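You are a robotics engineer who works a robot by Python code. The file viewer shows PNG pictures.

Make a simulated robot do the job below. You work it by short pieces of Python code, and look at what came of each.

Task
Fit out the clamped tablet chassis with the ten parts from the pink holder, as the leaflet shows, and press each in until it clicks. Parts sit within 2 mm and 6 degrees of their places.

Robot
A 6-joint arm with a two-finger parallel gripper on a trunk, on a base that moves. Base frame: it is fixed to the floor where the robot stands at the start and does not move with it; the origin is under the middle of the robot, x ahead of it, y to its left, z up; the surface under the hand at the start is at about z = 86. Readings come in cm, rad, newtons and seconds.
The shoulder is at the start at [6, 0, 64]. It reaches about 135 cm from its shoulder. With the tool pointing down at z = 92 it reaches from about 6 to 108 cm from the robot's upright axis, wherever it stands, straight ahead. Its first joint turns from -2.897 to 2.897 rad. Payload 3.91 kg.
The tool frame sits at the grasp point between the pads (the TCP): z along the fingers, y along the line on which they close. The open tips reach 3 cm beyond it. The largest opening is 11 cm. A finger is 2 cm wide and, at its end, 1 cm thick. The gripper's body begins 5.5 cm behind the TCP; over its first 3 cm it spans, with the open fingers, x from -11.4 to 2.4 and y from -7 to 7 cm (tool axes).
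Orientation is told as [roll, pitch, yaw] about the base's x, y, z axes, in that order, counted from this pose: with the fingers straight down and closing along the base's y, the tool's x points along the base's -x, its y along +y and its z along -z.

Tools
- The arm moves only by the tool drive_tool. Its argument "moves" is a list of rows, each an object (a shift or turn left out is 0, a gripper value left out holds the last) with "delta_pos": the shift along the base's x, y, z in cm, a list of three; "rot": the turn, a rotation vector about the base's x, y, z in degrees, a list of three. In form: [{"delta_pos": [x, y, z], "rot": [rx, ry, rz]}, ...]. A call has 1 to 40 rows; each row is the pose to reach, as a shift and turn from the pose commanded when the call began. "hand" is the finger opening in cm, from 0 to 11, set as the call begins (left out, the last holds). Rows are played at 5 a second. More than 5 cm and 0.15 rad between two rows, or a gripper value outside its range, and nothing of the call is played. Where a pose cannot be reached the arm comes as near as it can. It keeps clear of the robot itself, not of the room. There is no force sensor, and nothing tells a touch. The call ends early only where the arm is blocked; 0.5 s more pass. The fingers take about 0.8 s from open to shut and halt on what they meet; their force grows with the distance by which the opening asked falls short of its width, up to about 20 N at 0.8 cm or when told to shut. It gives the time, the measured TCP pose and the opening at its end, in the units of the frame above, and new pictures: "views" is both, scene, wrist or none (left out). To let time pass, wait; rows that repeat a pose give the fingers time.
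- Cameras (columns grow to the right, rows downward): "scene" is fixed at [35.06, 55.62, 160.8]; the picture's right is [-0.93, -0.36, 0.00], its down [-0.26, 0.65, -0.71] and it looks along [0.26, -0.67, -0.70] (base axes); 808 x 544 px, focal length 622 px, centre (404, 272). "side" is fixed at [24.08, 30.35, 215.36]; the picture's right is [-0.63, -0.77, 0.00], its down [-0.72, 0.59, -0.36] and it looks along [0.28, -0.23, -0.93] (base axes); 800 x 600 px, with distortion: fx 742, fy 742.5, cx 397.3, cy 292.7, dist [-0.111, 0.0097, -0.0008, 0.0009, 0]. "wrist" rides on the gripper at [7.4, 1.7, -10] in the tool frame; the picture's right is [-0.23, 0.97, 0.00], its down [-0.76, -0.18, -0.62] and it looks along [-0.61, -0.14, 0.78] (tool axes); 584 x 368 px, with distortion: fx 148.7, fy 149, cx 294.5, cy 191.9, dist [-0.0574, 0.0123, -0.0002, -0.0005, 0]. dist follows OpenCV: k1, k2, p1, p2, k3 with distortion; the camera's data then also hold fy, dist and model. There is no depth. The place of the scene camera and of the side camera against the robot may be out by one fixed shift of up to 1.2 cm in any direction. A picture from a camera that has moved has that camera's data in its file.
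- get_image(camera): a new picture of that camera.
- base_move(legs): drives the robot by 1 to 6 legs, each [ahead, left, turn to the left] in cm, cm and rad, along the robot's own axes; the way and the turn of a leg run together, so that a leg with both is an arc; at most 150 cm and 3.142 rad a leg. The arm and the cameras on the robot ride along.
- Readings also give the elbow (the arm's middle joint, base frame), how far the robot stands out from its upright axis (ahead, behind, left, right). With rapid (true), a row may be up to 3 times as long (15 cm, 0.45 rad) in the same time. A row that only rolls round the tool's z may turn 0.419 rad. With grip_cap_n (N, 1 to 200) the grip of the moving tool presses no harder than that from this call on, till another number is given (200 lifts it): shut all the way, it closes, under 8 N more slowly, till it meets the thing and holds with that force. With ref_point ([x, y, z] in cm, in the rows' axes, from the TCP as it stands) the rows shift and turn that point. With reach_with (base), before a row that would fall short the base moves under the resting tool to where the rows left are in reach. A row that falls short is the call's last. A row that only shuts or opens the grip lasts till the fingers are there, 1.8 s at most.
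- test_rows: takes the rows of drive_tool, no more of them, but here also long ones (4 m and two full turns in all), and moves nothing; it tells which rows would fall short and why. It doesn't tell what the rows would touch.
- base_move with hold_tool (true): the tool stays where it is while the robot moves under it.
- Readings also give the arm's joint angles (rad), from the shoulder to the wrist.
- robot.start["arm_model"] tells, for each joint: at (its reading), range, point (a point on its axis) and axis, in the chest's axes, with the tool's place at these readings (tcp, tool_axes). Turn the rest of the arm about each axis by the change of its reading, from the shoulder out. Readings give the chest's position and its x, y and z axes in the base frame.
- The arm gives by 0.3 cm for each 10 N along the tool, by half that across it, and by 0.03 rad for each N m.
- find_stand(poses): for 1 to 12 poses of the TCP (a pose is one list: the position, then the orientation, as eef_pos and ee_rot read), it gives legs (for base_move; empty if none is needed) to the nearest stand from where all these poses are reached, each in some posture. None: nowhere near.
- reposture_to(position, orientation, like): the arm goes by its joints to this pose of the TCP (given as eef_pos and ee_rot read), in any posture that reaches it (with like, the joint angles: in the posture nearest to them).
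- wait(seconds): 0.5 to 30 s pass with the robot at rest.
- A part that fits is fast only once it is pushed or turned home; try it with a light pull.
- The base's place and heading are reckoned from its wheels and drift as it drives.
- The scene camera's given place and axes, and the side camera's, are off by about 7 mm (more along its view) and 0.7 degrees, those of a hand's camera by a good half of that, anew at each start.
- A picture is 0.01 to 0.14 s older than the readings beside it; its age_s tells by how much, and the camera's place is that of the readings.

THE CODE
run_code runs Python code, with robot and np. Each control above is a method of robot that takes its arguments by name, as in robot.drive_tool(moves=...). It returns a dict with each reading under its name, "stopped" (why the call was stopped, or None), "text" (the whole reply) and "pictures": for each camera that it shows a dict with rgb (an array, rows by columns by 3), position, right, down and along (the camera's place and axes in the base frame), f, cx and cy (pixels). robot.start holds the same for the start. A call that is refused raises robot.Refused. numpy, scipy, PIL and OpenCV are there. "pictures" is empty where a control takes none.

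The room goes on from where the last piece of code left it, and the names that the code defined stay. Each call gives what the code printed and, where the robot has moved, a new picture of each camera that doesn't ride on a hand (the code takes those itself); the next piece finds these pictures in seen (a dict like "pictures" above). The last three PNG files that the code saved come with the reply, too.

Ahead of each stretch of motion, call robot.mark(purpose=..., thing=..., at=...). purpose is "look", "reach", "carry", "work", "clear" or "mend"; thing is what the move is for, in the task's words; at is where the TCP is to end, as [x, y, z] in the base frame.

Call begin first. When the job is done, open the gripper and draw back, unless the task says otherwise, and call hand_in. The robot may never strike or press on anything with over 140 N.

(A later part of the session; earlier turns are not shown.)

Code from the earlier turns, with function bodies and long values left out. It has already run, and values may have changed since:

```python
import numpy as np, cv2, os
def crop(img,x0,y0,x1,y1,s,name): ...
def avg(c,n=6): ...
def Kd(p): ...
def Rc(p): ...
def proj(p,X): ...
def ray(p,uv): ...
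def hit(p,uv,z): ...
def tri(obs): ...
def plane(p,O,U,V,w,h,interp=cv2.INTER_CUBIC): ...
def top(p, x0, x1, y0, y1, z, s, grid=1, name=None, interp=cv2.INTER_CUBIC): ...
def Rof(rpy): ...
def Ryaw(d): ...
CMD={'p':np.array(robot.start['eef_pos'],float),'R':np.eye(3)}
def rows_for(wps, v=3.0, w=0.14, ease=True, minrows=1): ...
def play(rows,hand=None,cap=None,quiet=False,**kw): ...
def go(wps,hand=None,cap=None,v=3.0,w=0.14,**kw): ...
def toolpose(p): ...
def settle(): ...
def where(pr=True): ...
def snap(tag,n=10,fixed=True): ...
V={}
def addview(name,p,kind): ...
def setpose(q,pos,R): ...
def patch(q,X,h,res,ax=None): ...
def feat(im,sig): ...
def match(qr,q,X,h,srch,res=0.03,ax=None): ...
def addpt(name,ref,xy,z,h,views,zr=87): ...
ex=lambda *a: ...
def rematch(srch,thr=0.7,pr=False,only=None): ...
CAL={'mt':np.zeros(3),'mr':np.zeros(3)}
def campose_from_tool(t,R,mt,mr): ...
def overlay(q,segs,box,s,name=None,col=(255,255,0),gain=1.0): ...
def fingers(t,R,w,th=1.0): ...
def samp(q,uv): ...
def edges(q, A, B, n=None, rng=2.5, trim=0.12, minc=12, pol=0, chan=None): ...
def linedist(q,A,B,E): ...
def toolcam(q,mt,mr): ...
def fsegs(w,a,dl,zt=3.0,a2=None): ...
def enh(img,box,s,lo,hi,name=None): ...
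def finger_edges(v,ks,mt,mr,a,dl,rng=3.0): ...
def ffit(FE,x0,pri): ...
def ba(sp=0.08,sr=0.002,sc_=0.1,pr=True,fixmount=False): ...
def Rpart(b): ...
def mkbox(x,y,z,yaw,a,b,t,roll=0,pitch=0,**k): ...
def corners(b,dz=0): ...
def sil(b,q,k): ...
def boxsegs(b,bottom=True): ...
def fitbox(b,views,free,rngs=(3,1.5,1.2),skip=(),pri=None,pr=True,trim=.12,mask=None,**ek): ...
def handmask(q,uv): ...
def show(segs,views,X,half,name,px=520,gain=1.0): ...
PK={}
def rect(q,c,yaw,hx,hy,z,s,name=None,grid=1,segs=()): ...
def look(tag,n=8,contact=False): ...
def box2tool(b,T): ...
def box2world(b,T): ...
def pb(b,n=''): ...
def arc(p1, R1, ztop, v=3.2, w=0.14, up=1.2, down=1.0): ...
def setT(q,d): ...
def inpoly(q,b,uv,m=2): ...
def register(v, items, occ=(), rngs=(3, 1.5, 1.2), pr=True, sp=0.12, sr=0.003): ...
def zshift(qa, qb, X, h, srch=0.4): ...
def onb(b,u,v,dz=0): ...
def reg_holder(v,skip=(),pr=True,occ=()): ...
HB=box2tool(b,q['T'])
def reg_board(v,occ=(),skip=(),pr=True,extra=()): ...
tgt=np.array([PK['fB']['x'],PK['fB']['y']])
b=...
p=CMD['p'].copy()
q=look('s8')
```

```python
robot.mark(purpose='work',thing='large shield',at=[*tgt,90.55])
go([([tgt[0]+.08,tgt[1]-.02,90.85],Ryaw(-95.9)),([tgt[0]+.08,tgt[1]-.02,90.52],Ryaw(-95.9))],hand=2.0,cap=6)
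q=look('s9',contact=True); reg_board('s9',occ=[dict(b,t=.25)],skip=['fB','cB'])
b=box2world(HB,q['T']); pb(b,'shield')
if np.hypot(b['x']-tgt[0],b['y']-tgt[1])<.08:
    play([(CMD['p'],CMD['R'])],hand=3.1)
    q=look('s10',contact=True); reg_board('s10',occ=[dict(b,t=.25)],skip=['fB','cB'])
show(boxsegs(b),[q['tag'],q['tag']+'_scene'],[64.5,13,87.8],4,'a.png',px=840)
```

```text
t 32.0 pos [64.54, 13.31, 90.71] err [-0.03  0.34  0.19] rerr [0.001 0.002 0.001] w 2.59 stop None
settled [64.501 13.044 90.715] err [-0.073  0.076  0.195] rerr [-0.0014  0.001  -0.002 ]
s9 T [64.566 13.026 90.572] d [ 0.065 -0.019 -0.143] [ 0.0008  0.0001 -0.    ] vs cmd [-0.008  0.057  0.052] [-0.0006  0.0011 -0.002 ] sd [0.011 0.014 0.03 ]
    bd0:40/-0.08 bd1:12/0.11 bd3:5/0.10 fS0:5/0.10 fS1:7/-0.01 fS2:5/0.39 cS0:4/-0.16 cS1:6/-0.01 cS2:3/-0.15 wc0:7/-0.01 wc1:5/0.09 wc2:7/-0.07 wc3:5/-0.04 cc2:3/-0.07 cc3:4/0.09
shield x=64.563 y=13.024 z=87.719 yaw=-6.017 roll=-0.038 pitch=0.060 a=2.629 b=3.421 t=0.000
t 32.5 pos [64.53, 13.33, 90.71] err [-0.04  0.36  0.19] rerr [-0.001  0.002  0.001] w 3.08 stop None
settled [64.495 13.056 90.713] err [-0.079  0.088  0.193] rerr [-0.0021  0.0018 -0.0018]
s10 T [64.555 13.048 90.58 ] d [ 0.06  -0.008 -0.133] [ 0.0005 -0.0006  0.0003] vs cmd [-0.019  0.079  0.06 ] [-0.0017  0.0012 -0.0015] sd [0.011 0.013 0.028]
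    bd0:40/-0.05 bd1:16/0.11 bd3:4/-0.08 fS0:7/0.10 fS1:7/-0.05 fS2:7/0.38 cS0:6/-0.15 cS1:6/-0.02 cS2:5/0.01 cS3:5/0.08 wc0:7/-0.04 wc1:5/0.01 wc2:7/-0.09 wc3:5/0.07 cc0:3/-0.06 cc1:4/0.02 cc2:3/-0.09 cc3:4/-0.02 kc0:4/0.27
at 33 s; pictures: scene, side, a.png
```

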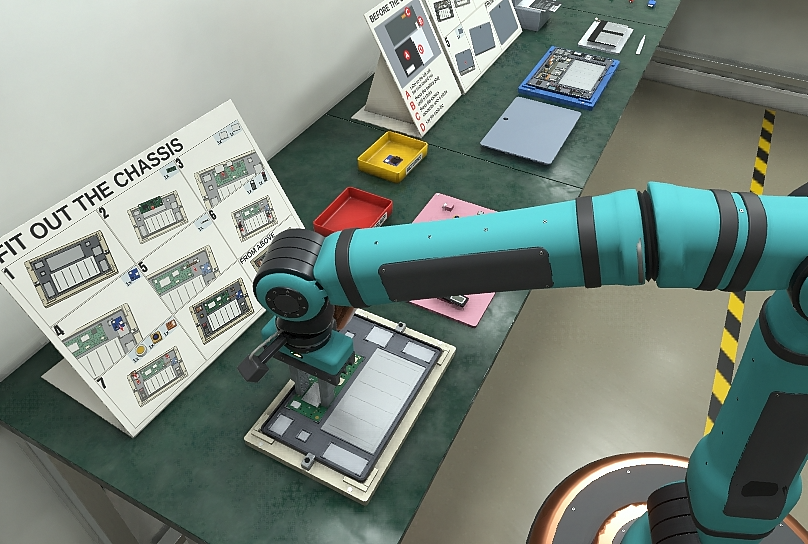

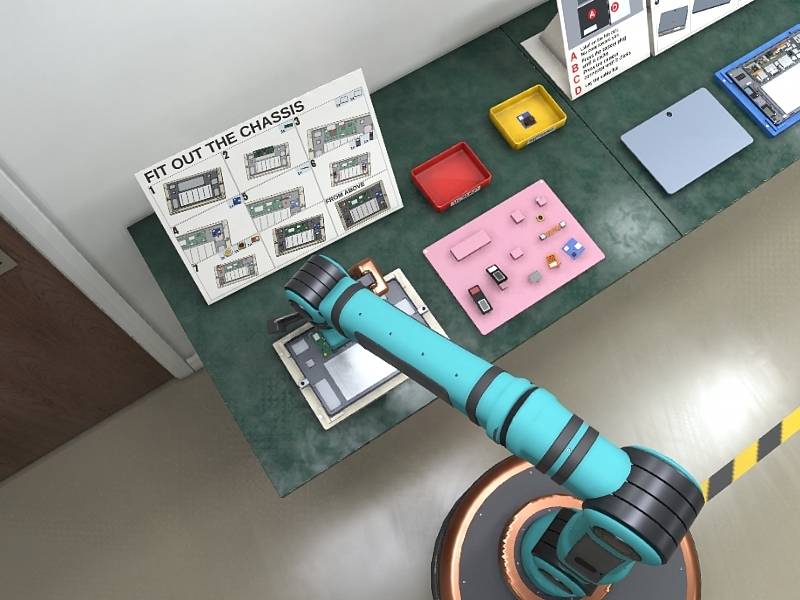

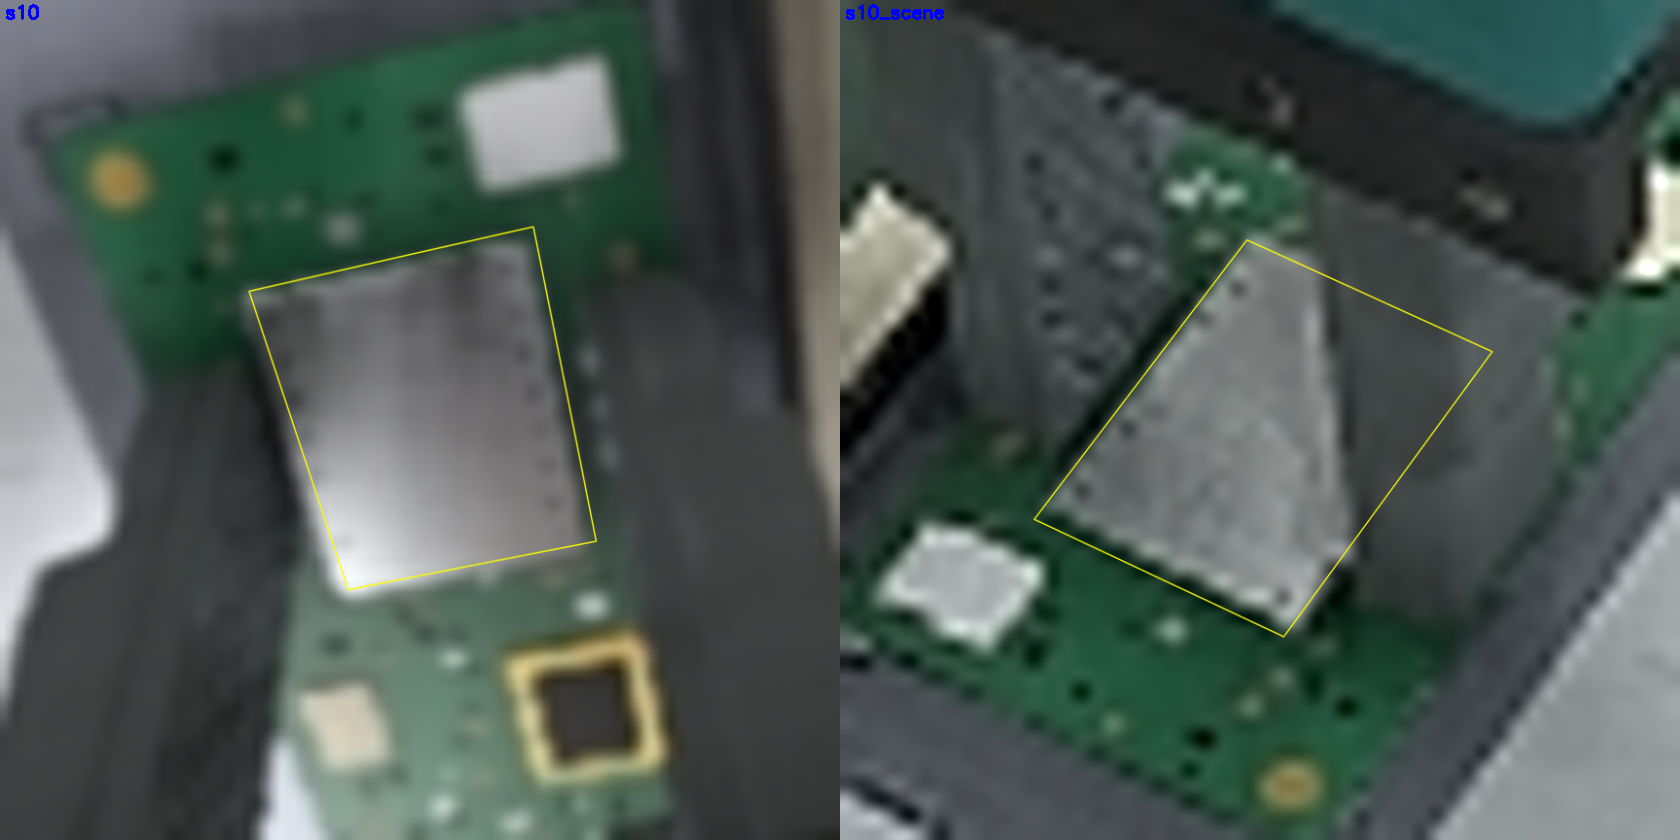

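```python
SHG=dict(chan=(1,-.5,.5),pol=1,minc=8)
S10=fitbox(dict(b,roll=0,pitch=0,x=64.5,y=12.98,z=87.78),['s10','s10_scene'],['x','y','z','yaw'],skip=[('s10_scene',1),('s10_scene',2)],**SHG)
go([([tgt[0]+.06,tgt[1]-.02,91.35],Ryaw(-95.9))])
go([([tgt[0]+.06,tgt[1]-.02,91.1],Ryaw(-95.9)),([tgt[0]+.06,tgt[1]-.02,90.8],Ryaw(-95.9)),([tgt[0]+.06,tgt[1]-.02,90.45],Ryaw(-95.9)),([tgt[0]+.06,tgt[1]-.02,90.1],Ryaw(-95.9))],hand=.9,cap=20)
q=look('s11',contact=True); reg_board('s11',occ=[dict(b,t=.25)],skip=['fB','cB'])
S11=fitbox(S10,['s11'],['z'],**SHG)
print(zshift(V['s10_scene'],V['s11_scene'],onb(S10,-.3,1.7),.5))
show(boxsegs(S10),['s10','s10_scene',q['tag'],q['tag']+'_scene'],[64.5,13,87.8],3.5,'a.png',px=700)
```

```text
x=64.486±0.009 y=13.045±0.019 z=87.882±0.032 yaw=-6.517±0.470
    s100:19/0.08 s101:15/-0.04 s102:15/0.04 s103:20/-0.06 s10_scene0:11/-0.39 s10_scene3:14/0.00
t 33.2 pos [64.51, 13.13, 91.5] err [-0.04  0.16  0.15] rerr [-0.001  0.002  0.001] w 3.1 stop None
t 34.2 pos [64.48, 13.2, 90.96] err [-0.07  0.23  0.86] rerr [-0.001 -0.001 -0.   ] w 0.91 stop None
settled [64.377 13.002 90.814] err [-0.177  0.033  0.714] rerr [ 0.0017  0.0015 -0.0005]
s11 T [64.551 13.029 90.799] d [ 0.174  0.027 -0.015] [-0.0001 -0.0006 -0.0011] vs cmd [-0.003  0.061  0.699] [ 0.0017  0.001  -0.0016] sd [0.014 0.019 0.051]
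    bd0:40/-0.13 bd1:10/0.01 bd3:16/0.04 wc0:7/0.03 wc1:5/0.05 wc2:7/-0.07 wc3:5/0.02
z=87.760±0.018
    s110:18/0.09 s111:2/-0.22 s112:3/0.03
(-0.507, 0.049, 0.65)
at 34 s; pictures: scene, side, a.png
```

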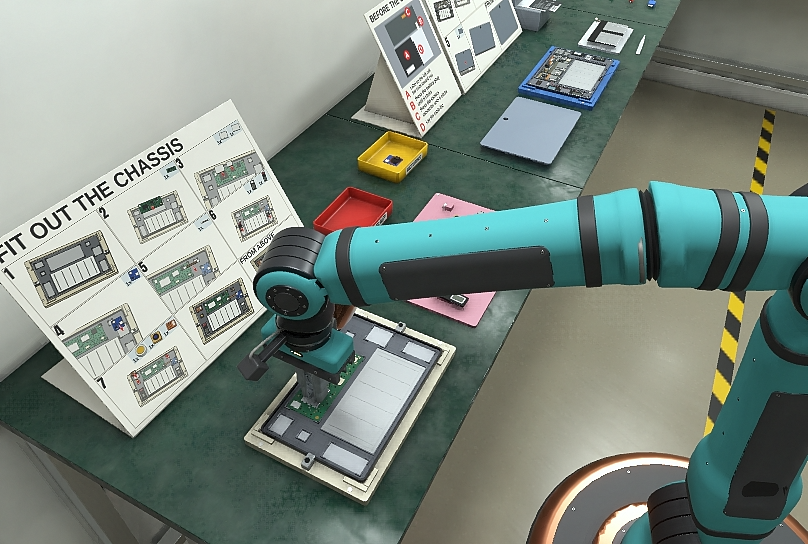

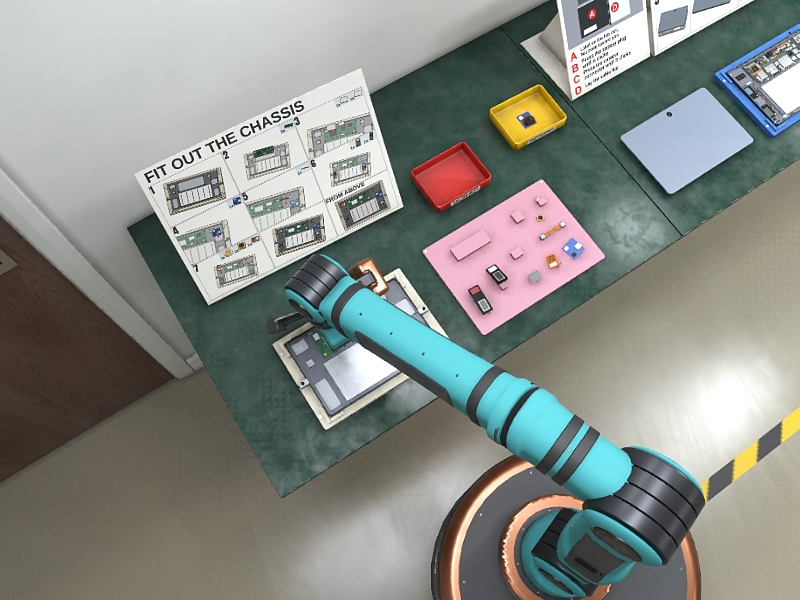

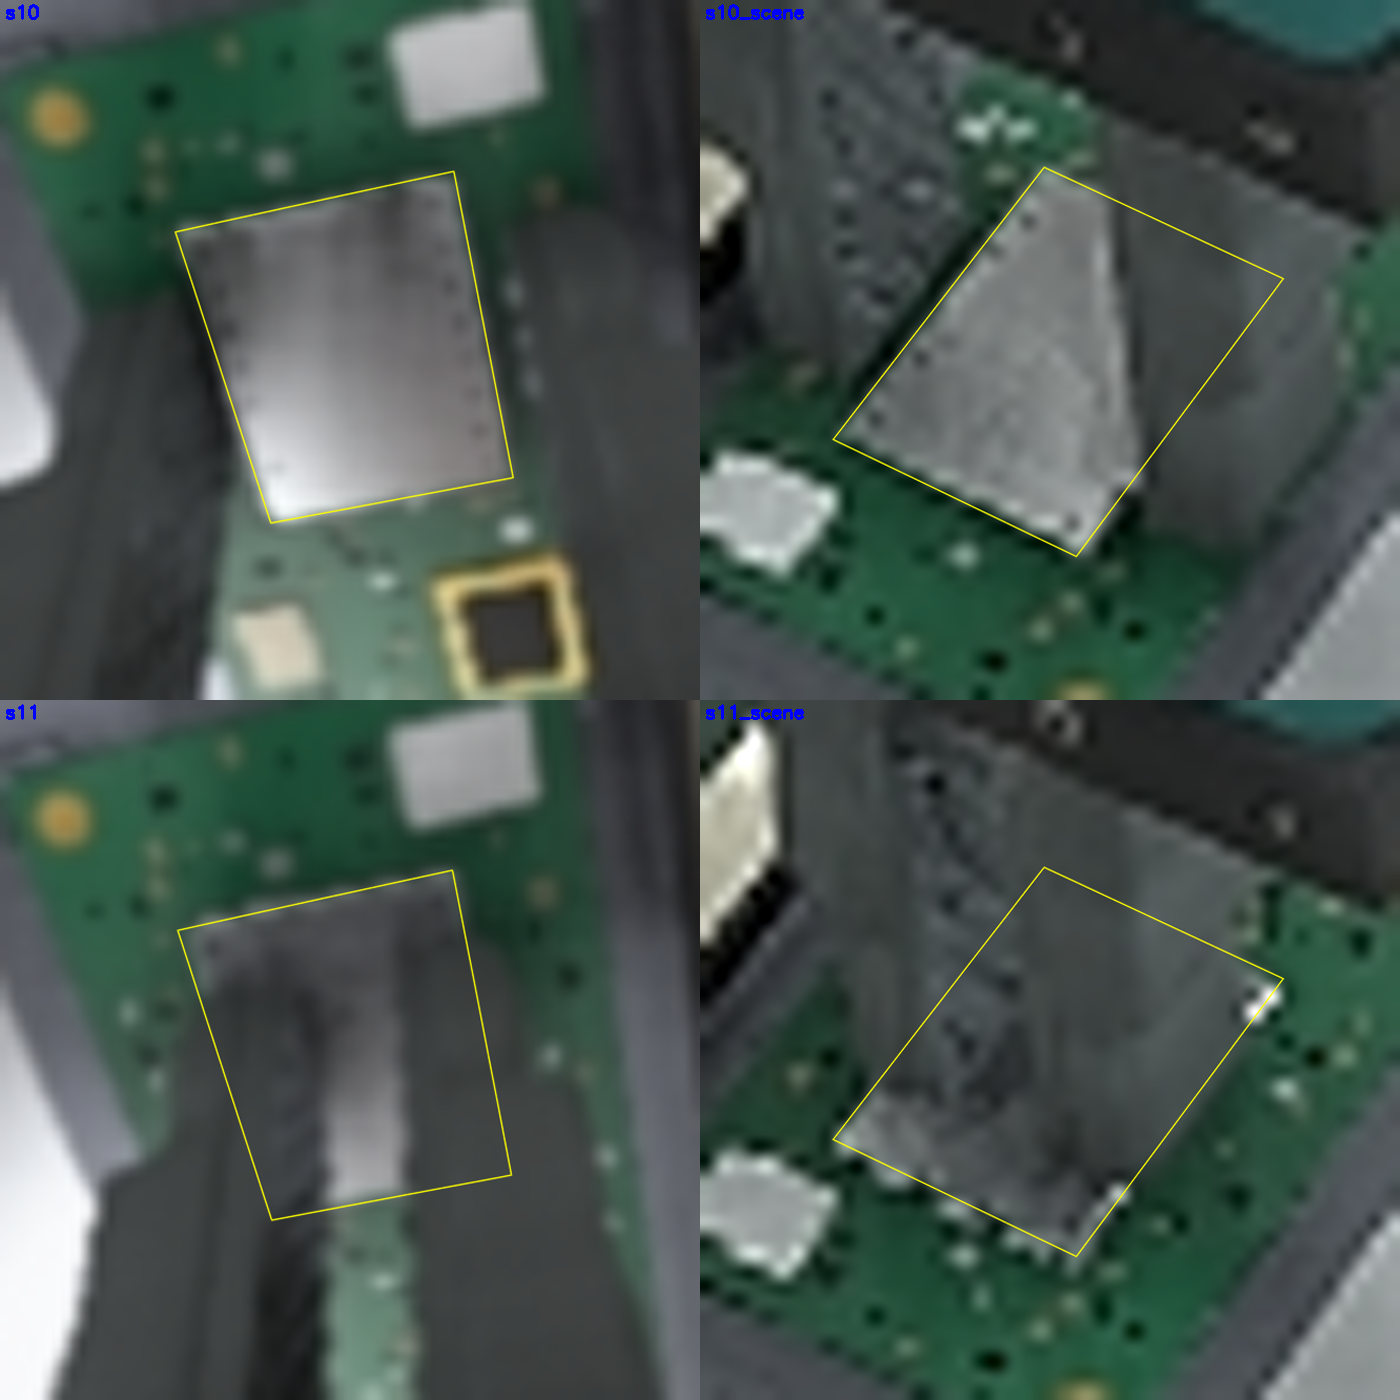

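```python
go([([tgt[0]+.03,tgt[1]-.03,91.15],Ryaw(-95.9))],v=.6)
go([([tgt[0]+.04,tgt[1]-.03,91.15],Ryaw(-95.9)),([tgt[0]+.06,tgt[1]-.03,90.9],Ryaw(-95.9)),([tgt[0]+.06,tgt[1]-.03,90.53],Ryaw(-95.9))],hand=3.1)
q=look('s12',contact=True); reg_board('s12',occ=[dict(b,t=.25)],skip=['fB','cB'])
S12=fitbox(dict(S10,z=87.75),['s12','s12_scene'],['x','y','z','yaw'],skip=[('s12_scene',1),('s12_scene',2)],**SHG)
print(zshift(V['s10_scene'],V['s12_scene'],onb(S10,0.3,1.5),.6))
play([(CMD['p'],CMD['R'])],hand=2.1,cap=2)
go([(CMD['p']+[-.03,0,.35],CMD['R']),(CMD['p']+[-.03,0,.9],CMD['R'])])
q=look('s13'); reg_board('s13',occ=[dict(b,t=.25)],skip=['fB','cB'])
show(boxsegs(S12),['s12','s12_scene',q['tag'],q['tag']+'_scene'],[64.5,13,87.8],3.5,'a.png',px=700)
```

```text
t 35.1 pos [64.4, 13.01, 91.38] err [-0.12  0.05  0.23] rerr [-0.002  0.001 -0.002] w 0.91 stop None
t 36.5 pos [64.4, 13.15, 90.74] err [-0.15  0.19  0.21] rerr [-0.003  0.003  0.001] w 3.04 stop None
settled [64.318 12.815 90.615] err [-0.236 -0.143  0.085] rerr [-0.0032  0.0035 -0.0017]
s12 T [64.487 12.932 90.602] d [ 0.169  0.117 -0.013] [ 0.0011 -0.0003  0.0001] vs cmd [-0.067 -0.026  0.072] [-0.0021  0.0032 -0.0017] sd [0.011 0.013 0.028]
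    bd0:40/-0.07 bd1:17/0.12 bd3:5/-0.21 fS0:7/0.20 fS1:7/0.02 fS2:7/0.38 cS0:6/-0.12 cS1:6/-0.01 cS2:5/0.09 cS3:4/-0.27 wc0:7/-0.01 wc1:5/-0.05 wc2:7/-0.04 wc3:5/0.05 cc0:3/0.02 cc1:4/-0.13 cc2:3/-0.06 cc3:4/0.09 kc0:3/-0.00 kc1:3/-0.08
x=64.514±0.009 y=13.043±0.018 z=87.775±0.033 yaw=-6.488±0.485
    s120:19/0.05 s121:20/-0.02 s122:16/0.02 s123:21/-0.01 s12_scene0:11/-0.27 s12_scene3:14/-0.02
(-0.398, 0.264, 0.88)
t 37.3 pos [64.42, 13.15, 90.73] err [-0.13  0.19  0.2 ] rerr [-0.005  0.004 -0.001] w 2.62 stop None
t 38.2 pos [64.45, 13.17, 91.76] err [-0.07  0.21  0.33] rerr [-0.005  0.004 -0.001] w 2.58 stop None
settled [64.577 12.992 91.583] err [0.052 0.033 0.153] rerr [-0.0016  0.0035 -0.002 ]
s13 T [64.553 13.041 91.535] d [-0.024  0.049 -0.048] [ 0.0004  0.0001 -0.0007] vs cmd [0.028 0.083 0.105] [-0.0012  0.0036 -0.0027] sd [0.014 0.015 0.033]
    bd0:39/-0.13 bd1:19/0.10 bd3:6/0.03 fS0:4/0.36 fS1:7/0.02 fS2:4/0.37 cS0:4/-0.15 cS1:6/0.01 cS2:3/-0.14 wc0:7/0.05 wc1:5/0.09 wc2:6/-0.05 wc3:5/0.12 cc2:3/-0.04 cc3:4/0.05 kc1:5/-0.06
at 38 s; pictures: scene, side, a.png
```

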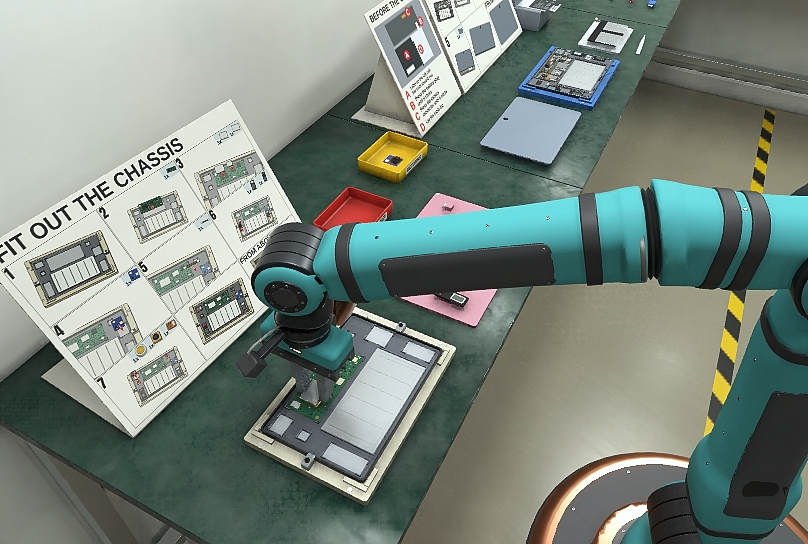

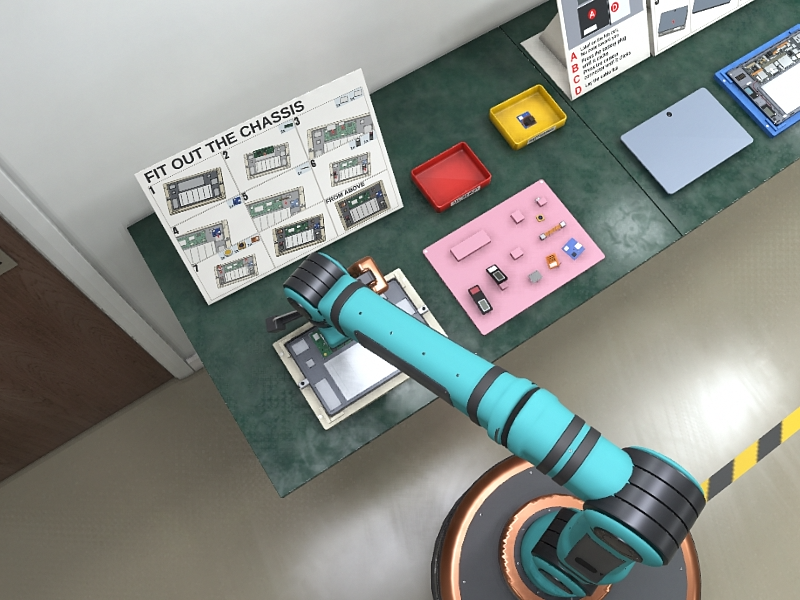

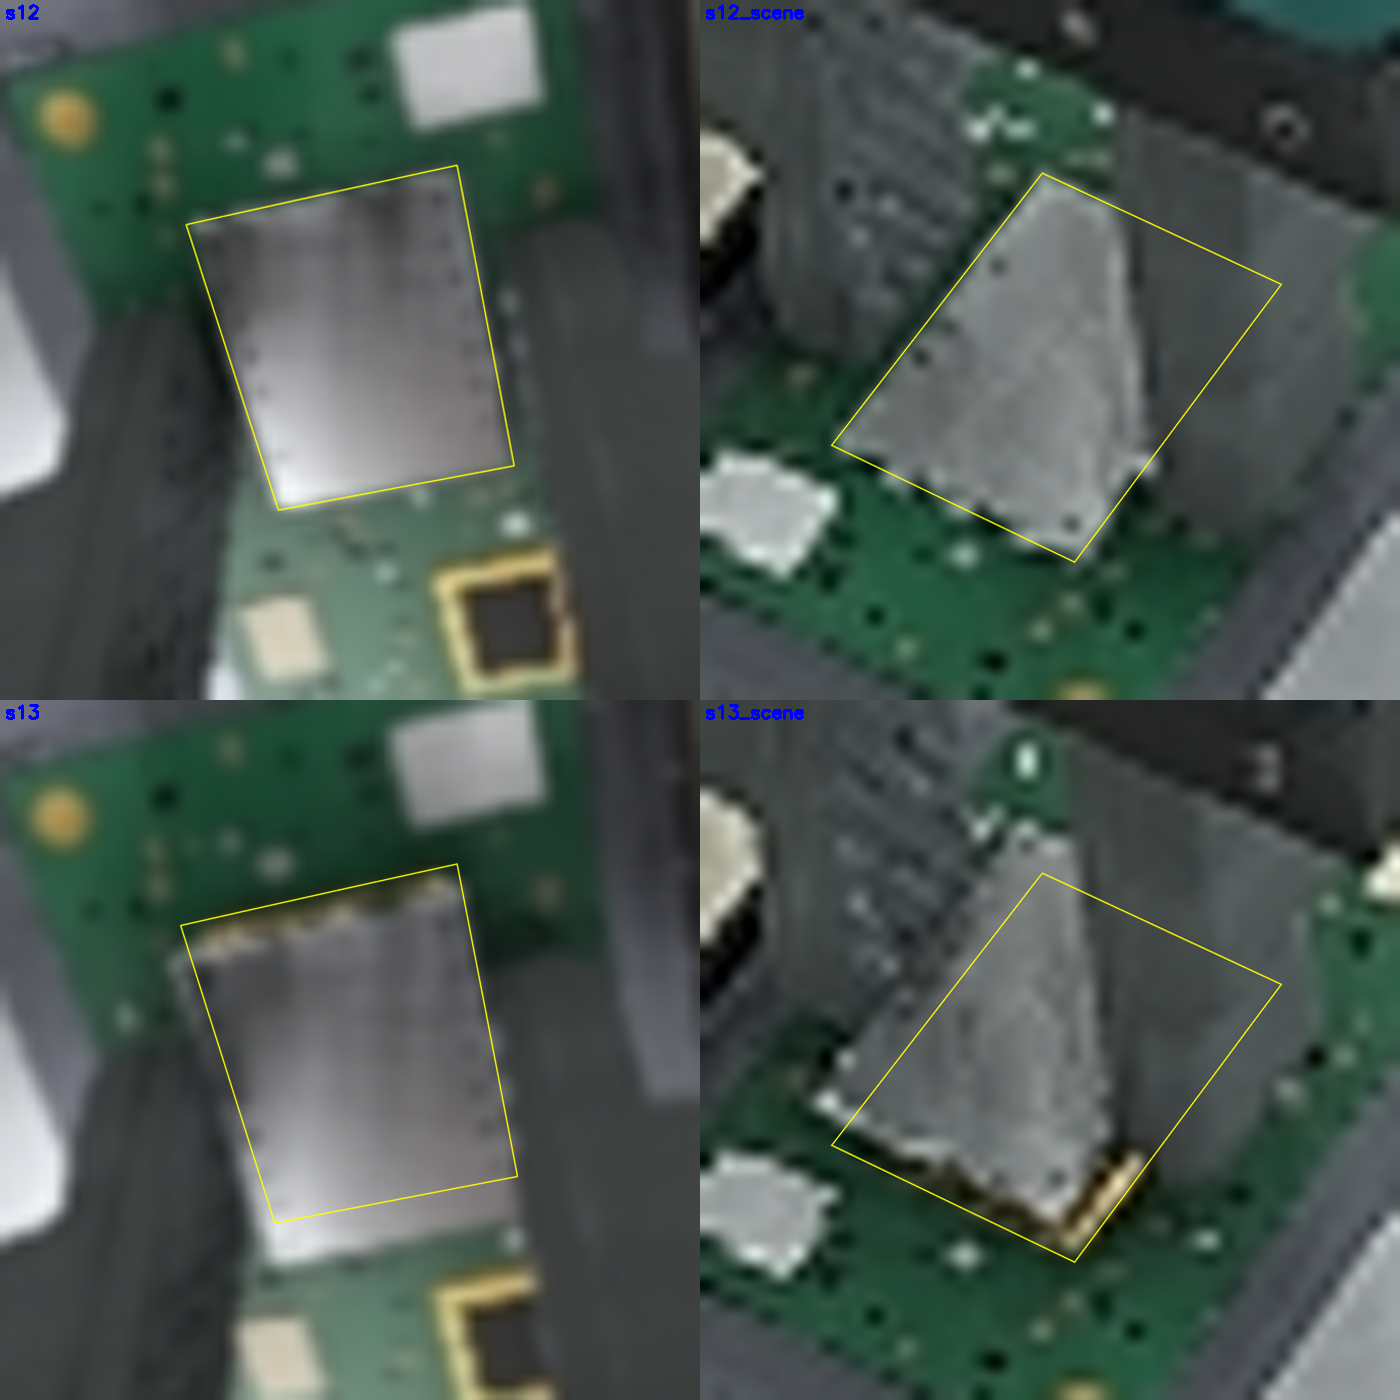

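```python
def handview(v):
    q=V[v]; c=dict(q); setpose(c,*campose_from_tool(np.zeros(3),np.eye(3),CAL['mt'],CAL['mr'])); c['tag']=v; return c
for v in ['s3','s4','s5','s6','s7','s8','s9','s10','s12','s13']:
    c=handview(v); out=[]
    for k in(0,2):
        A_,B_=sil(HB,c,k); E=edges(c,A_,B_,rng=3,trim=.2,**SHG); out.append((len(E),round(float(np.median(E[:,6])),2)) if len(E) else None)
    print(v,out,V[v]['w'])
c=handview('s3'); print('px per cm in z',[(proj(c,np.mean(sil(dict(HB,z=HB['z']+1),c,k),0))-proj(c,np.mean(sil(HB,c,k),0))).round(2) for k in(0,2)])
show(boxsegs(HB),[handview(v) for v in('s4','s7','s8','s10','s12','s13')],[0,0,-2.85],2.6,'a.png',px=560)
```

```text
s3 [(14, -0.44), (12, -0.36)] 2.55
s4 [(11, -0.47), (12, -0.33)] 2.55
s5 [(14, -0.59), (12, -0.38)] 2.55
s6 [(14, -0.43), (12, -0.31)] 2.55
s7 [(14, -0.28), (12, -0.28)] 2.53
s8 [(14, -0.46), (12, -0.32)] 2.6
s9 [(14, -0.43), (12, -0.28)] 2.59
s10 [(14, 0.71), (12, -0.98)] 3.08
s12 [(14, -1.23), (12, 0.82)] 3.04
s13 [(10, -2.58), (12, 0.66)] 2.58
px per cm in z [array([-0.26,  4.88]), array([0.25, 5.95])]
at 38 s; pictures: a.png
```

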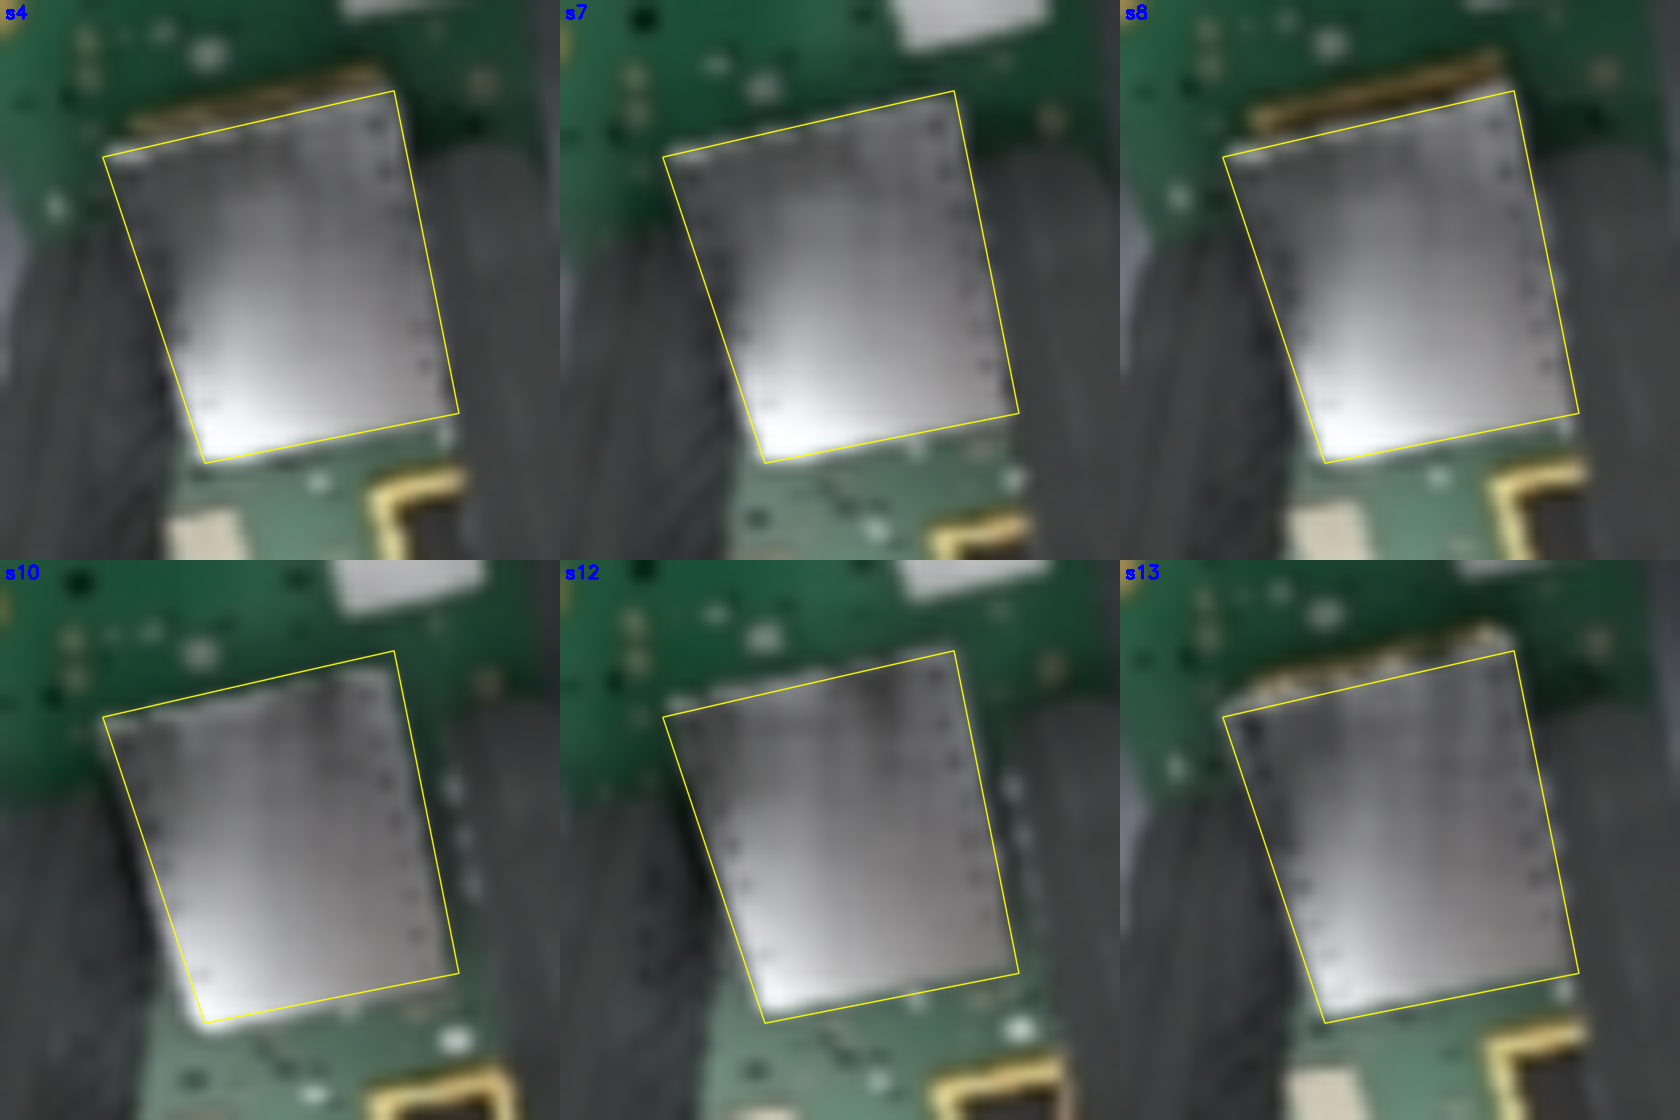

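```python
HB.update(x=-0.065,z=-2.887)
go([([64.53,12.89,91.1],Ryaw(-95.9)),([64.53,12.89,90.8],Ryaw(-95.9))],hand=0,cap=12)
q=look('s14'); reg_board('s14',occ=[dict(box2world(HB,q['T']),t=.25)],skip=['fB','cB'])
b=box2world(HB,q['T']); pb(b,'shield'); e=tgt+[.01,.01]-[b['x'],b['y']]; print(e)
p=CMD['p']+[e[0],e[1],0]
play([(p+[0,0,-.1],CMD['R']),(p+[0,0,-.4],CMD['R']),(p+[0,0,-.8],CMD['R'])])
q=look('s15',contact=True); reg_board('s15',occ=[dict(box2world(HB,q['T']),t=.25)],skip=['fB','cB'])
b=box2world(HB,q['T']); pb(b,'shield')
show(boxsegs(S12),['s14','s14_scene',q['tag'],q['tag']+'_scene'],[64.5,13,87.8],3.5,'a.png',px=700)
```

```text
t 38.9 pos [64.35, 13.07, 91.04] err [-0.18  0.18  0.24] rerr [ 0.001 -0.001 -0.001] w 2.57 stop None
settled [64.396 12.878 91.001] err [-0.134 -0.012  0.201] rerr [-0.002   0.0017 -0.0018]
s14 T [64.521 12.906 90.87 ] d [ 0.125  0.028 -0.132] [ 0.0006 -0.0004 -0.0006] vs cmd [-0.009  0.016  0.07 ] [-0.0014  0.0013 -0.0024] sd [0.012 0.014 0.03 ]
    bd0:40/-0.09 bd1:14/0.10 bd3:8/0.07 fS0:5/0.20 fS1:7/-0.06 fS2:4/0.26 cS0:4/-0.07 cS1:6/0.01 cS2:3/-0.09 wc0:7/0.01 wc1:5/0.15 wc2:7/-0.05 wc3:5/0.07 cc2:3/0.05 cc3:4/-0.02 kc1:4/0.02
shield x=64.524 y=12.967 z=87.983 yaw=-6.037 roll=-0.087 pitch=0.067 a=2.629 b=3.421 t=0.000
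[-0.01991249  0.03192893]
t 39.8 pos [64.45, 13.02, 90.63] err [-0.06  0.1   0.63] rerr [ 0.001 -0.003  0.001] w 2.57 stop None
settled [64.377 12.853 90.618] err [-0.133 -0.069  0.618] rerr [-0.0005  0.0005 -0.0019]
s15 T [64.492 12.92  90.555] d [ 0.115  0.067 -0.062] [ 0.0007 -0.     -0.0006] vs cmd [-0.018 -0.002  0.555] [ 0.0003  0.0005 -0.0026] sd [0.011 0.013 0.029]
    bd0:40/-0.06 bd1:13/-0.14 bd3:7/0.02 fS0:4/0.12 fS1:7/-0.06 fS2:4/0.33 cS0:4/-0.09 cS1:6/0.03 cS2:3/-0.12 wc0:7/0.03 wc1:5/0.13 wc2:7/-0.04 wc3:5/0.08 cc2:3/0.07 cc3:4/0.09 kc1:3/0.08
shield x=64.497 y=12.986 z=87.668 yaw=-6.046 roll=0.013 pitch=0.031 a=2.629 b=3.421 t=0.000
at 40 s; pictures: scene, side, a.png
```

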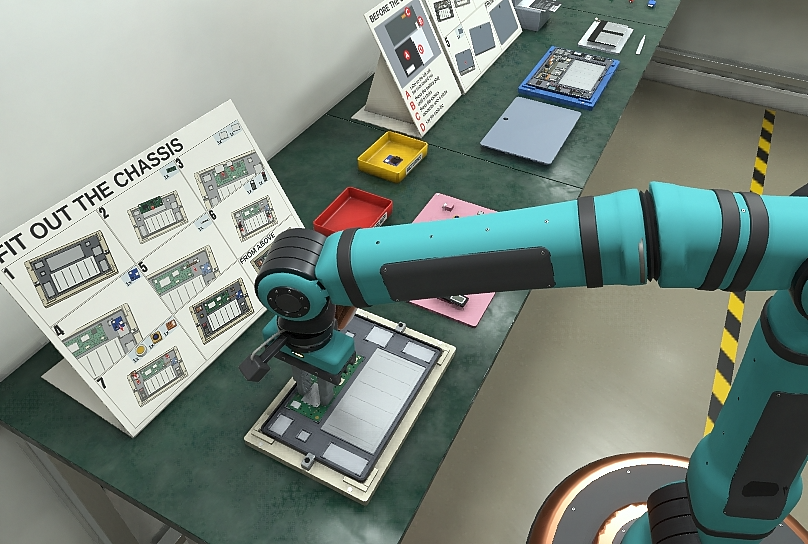

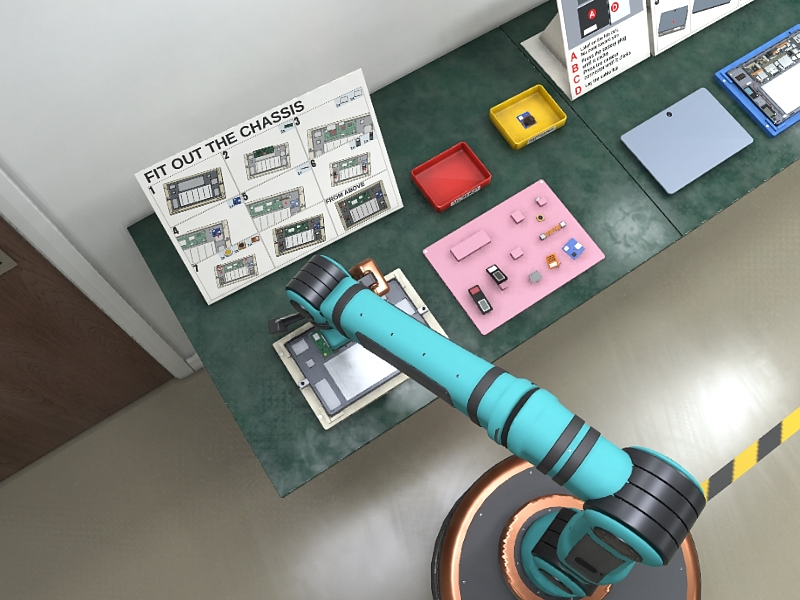

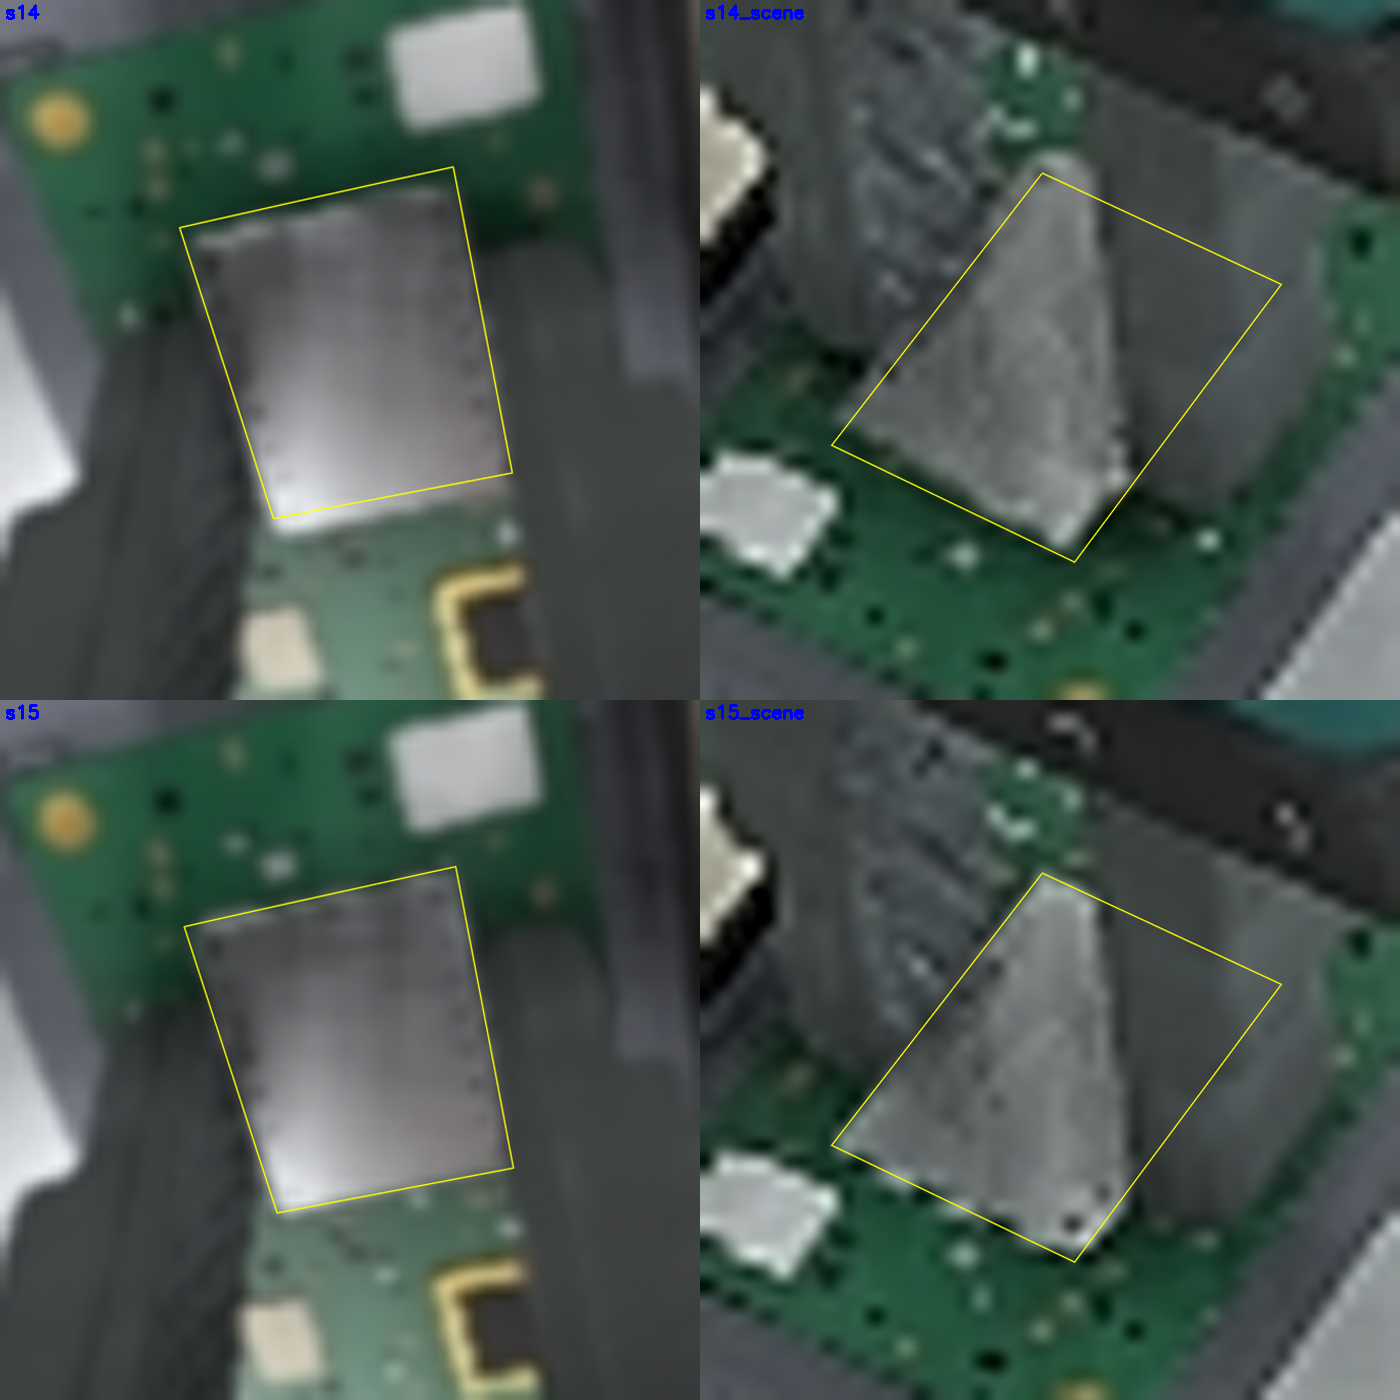

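```python
p=CMD['p'].copy()
play([([p[0],p[1],90.5],CMD['R'])],hand=3.0)
q=look('s16',contact=True); reg_board('s16',occ=[dict(S12,t=.25)],skip=['fB','cB'])
def zof(b,views,**k):
    return fitbox(b,views,['z'],pr=False,**k)['z']
ref=dict(S12,x=64.5,y=12.99,z=87.715,yaw=-5.9)
for v in('s10','s12','s16'): print(v,round(zof(ref,[v],**SHG),3),round(zof(ref,[v+'_scene'],skip=[(v+'_scene',1),(v+'_scene',2)],**SHG),3))
show(boxsegs(S12),['s12','s12_scene',q['tag'],q['tag']+'_scene'],[64.5,13,87.8],3.5,'a.png',px=700)
```

```text
t 40.6 pos [64.34, 13.23, 90.68] err [-0.17  0.31  0.18] rerr [-0.001  0.001 -0.001] w 2.94 stop None
settled [64.378 12.824 90.644] err [-0.132 -0.098  0.144] rerr [-0.0021  0.0022 -0.0009]
s16 T [64.487 12.943 90.638] d [ 0.109  0.12  -0.006] [ 0.001  -0.0001 -0.0012] vs cmd [-0.023  0.021  0.138] [-0.0011  0.0021 -0.0021] sd [0.011 0.013 0.028]
    bd0:40/-0.03 bd1:16/0.01 bd3:5/-0.17 fS0:6/0.23 fS1:7/0.02 fS2:6/0.34 cS0:5/-0.14 cS1:6/-0.01 cS2:4/-0.10 wc0:7/-0.03 wc1:5/0.02 wc2:7/-0.02 wc3:5/0.03 cc0:3/-0.07 cc1:4/-0.10 cc2:3/-0.05 cc3:4/-0.02 kc1:3/-0.06
s10 87.802 87.867
s12 87.688 87.802
s16 87.682 87.774
at 41 s; pictures: scene, side, a.png
```

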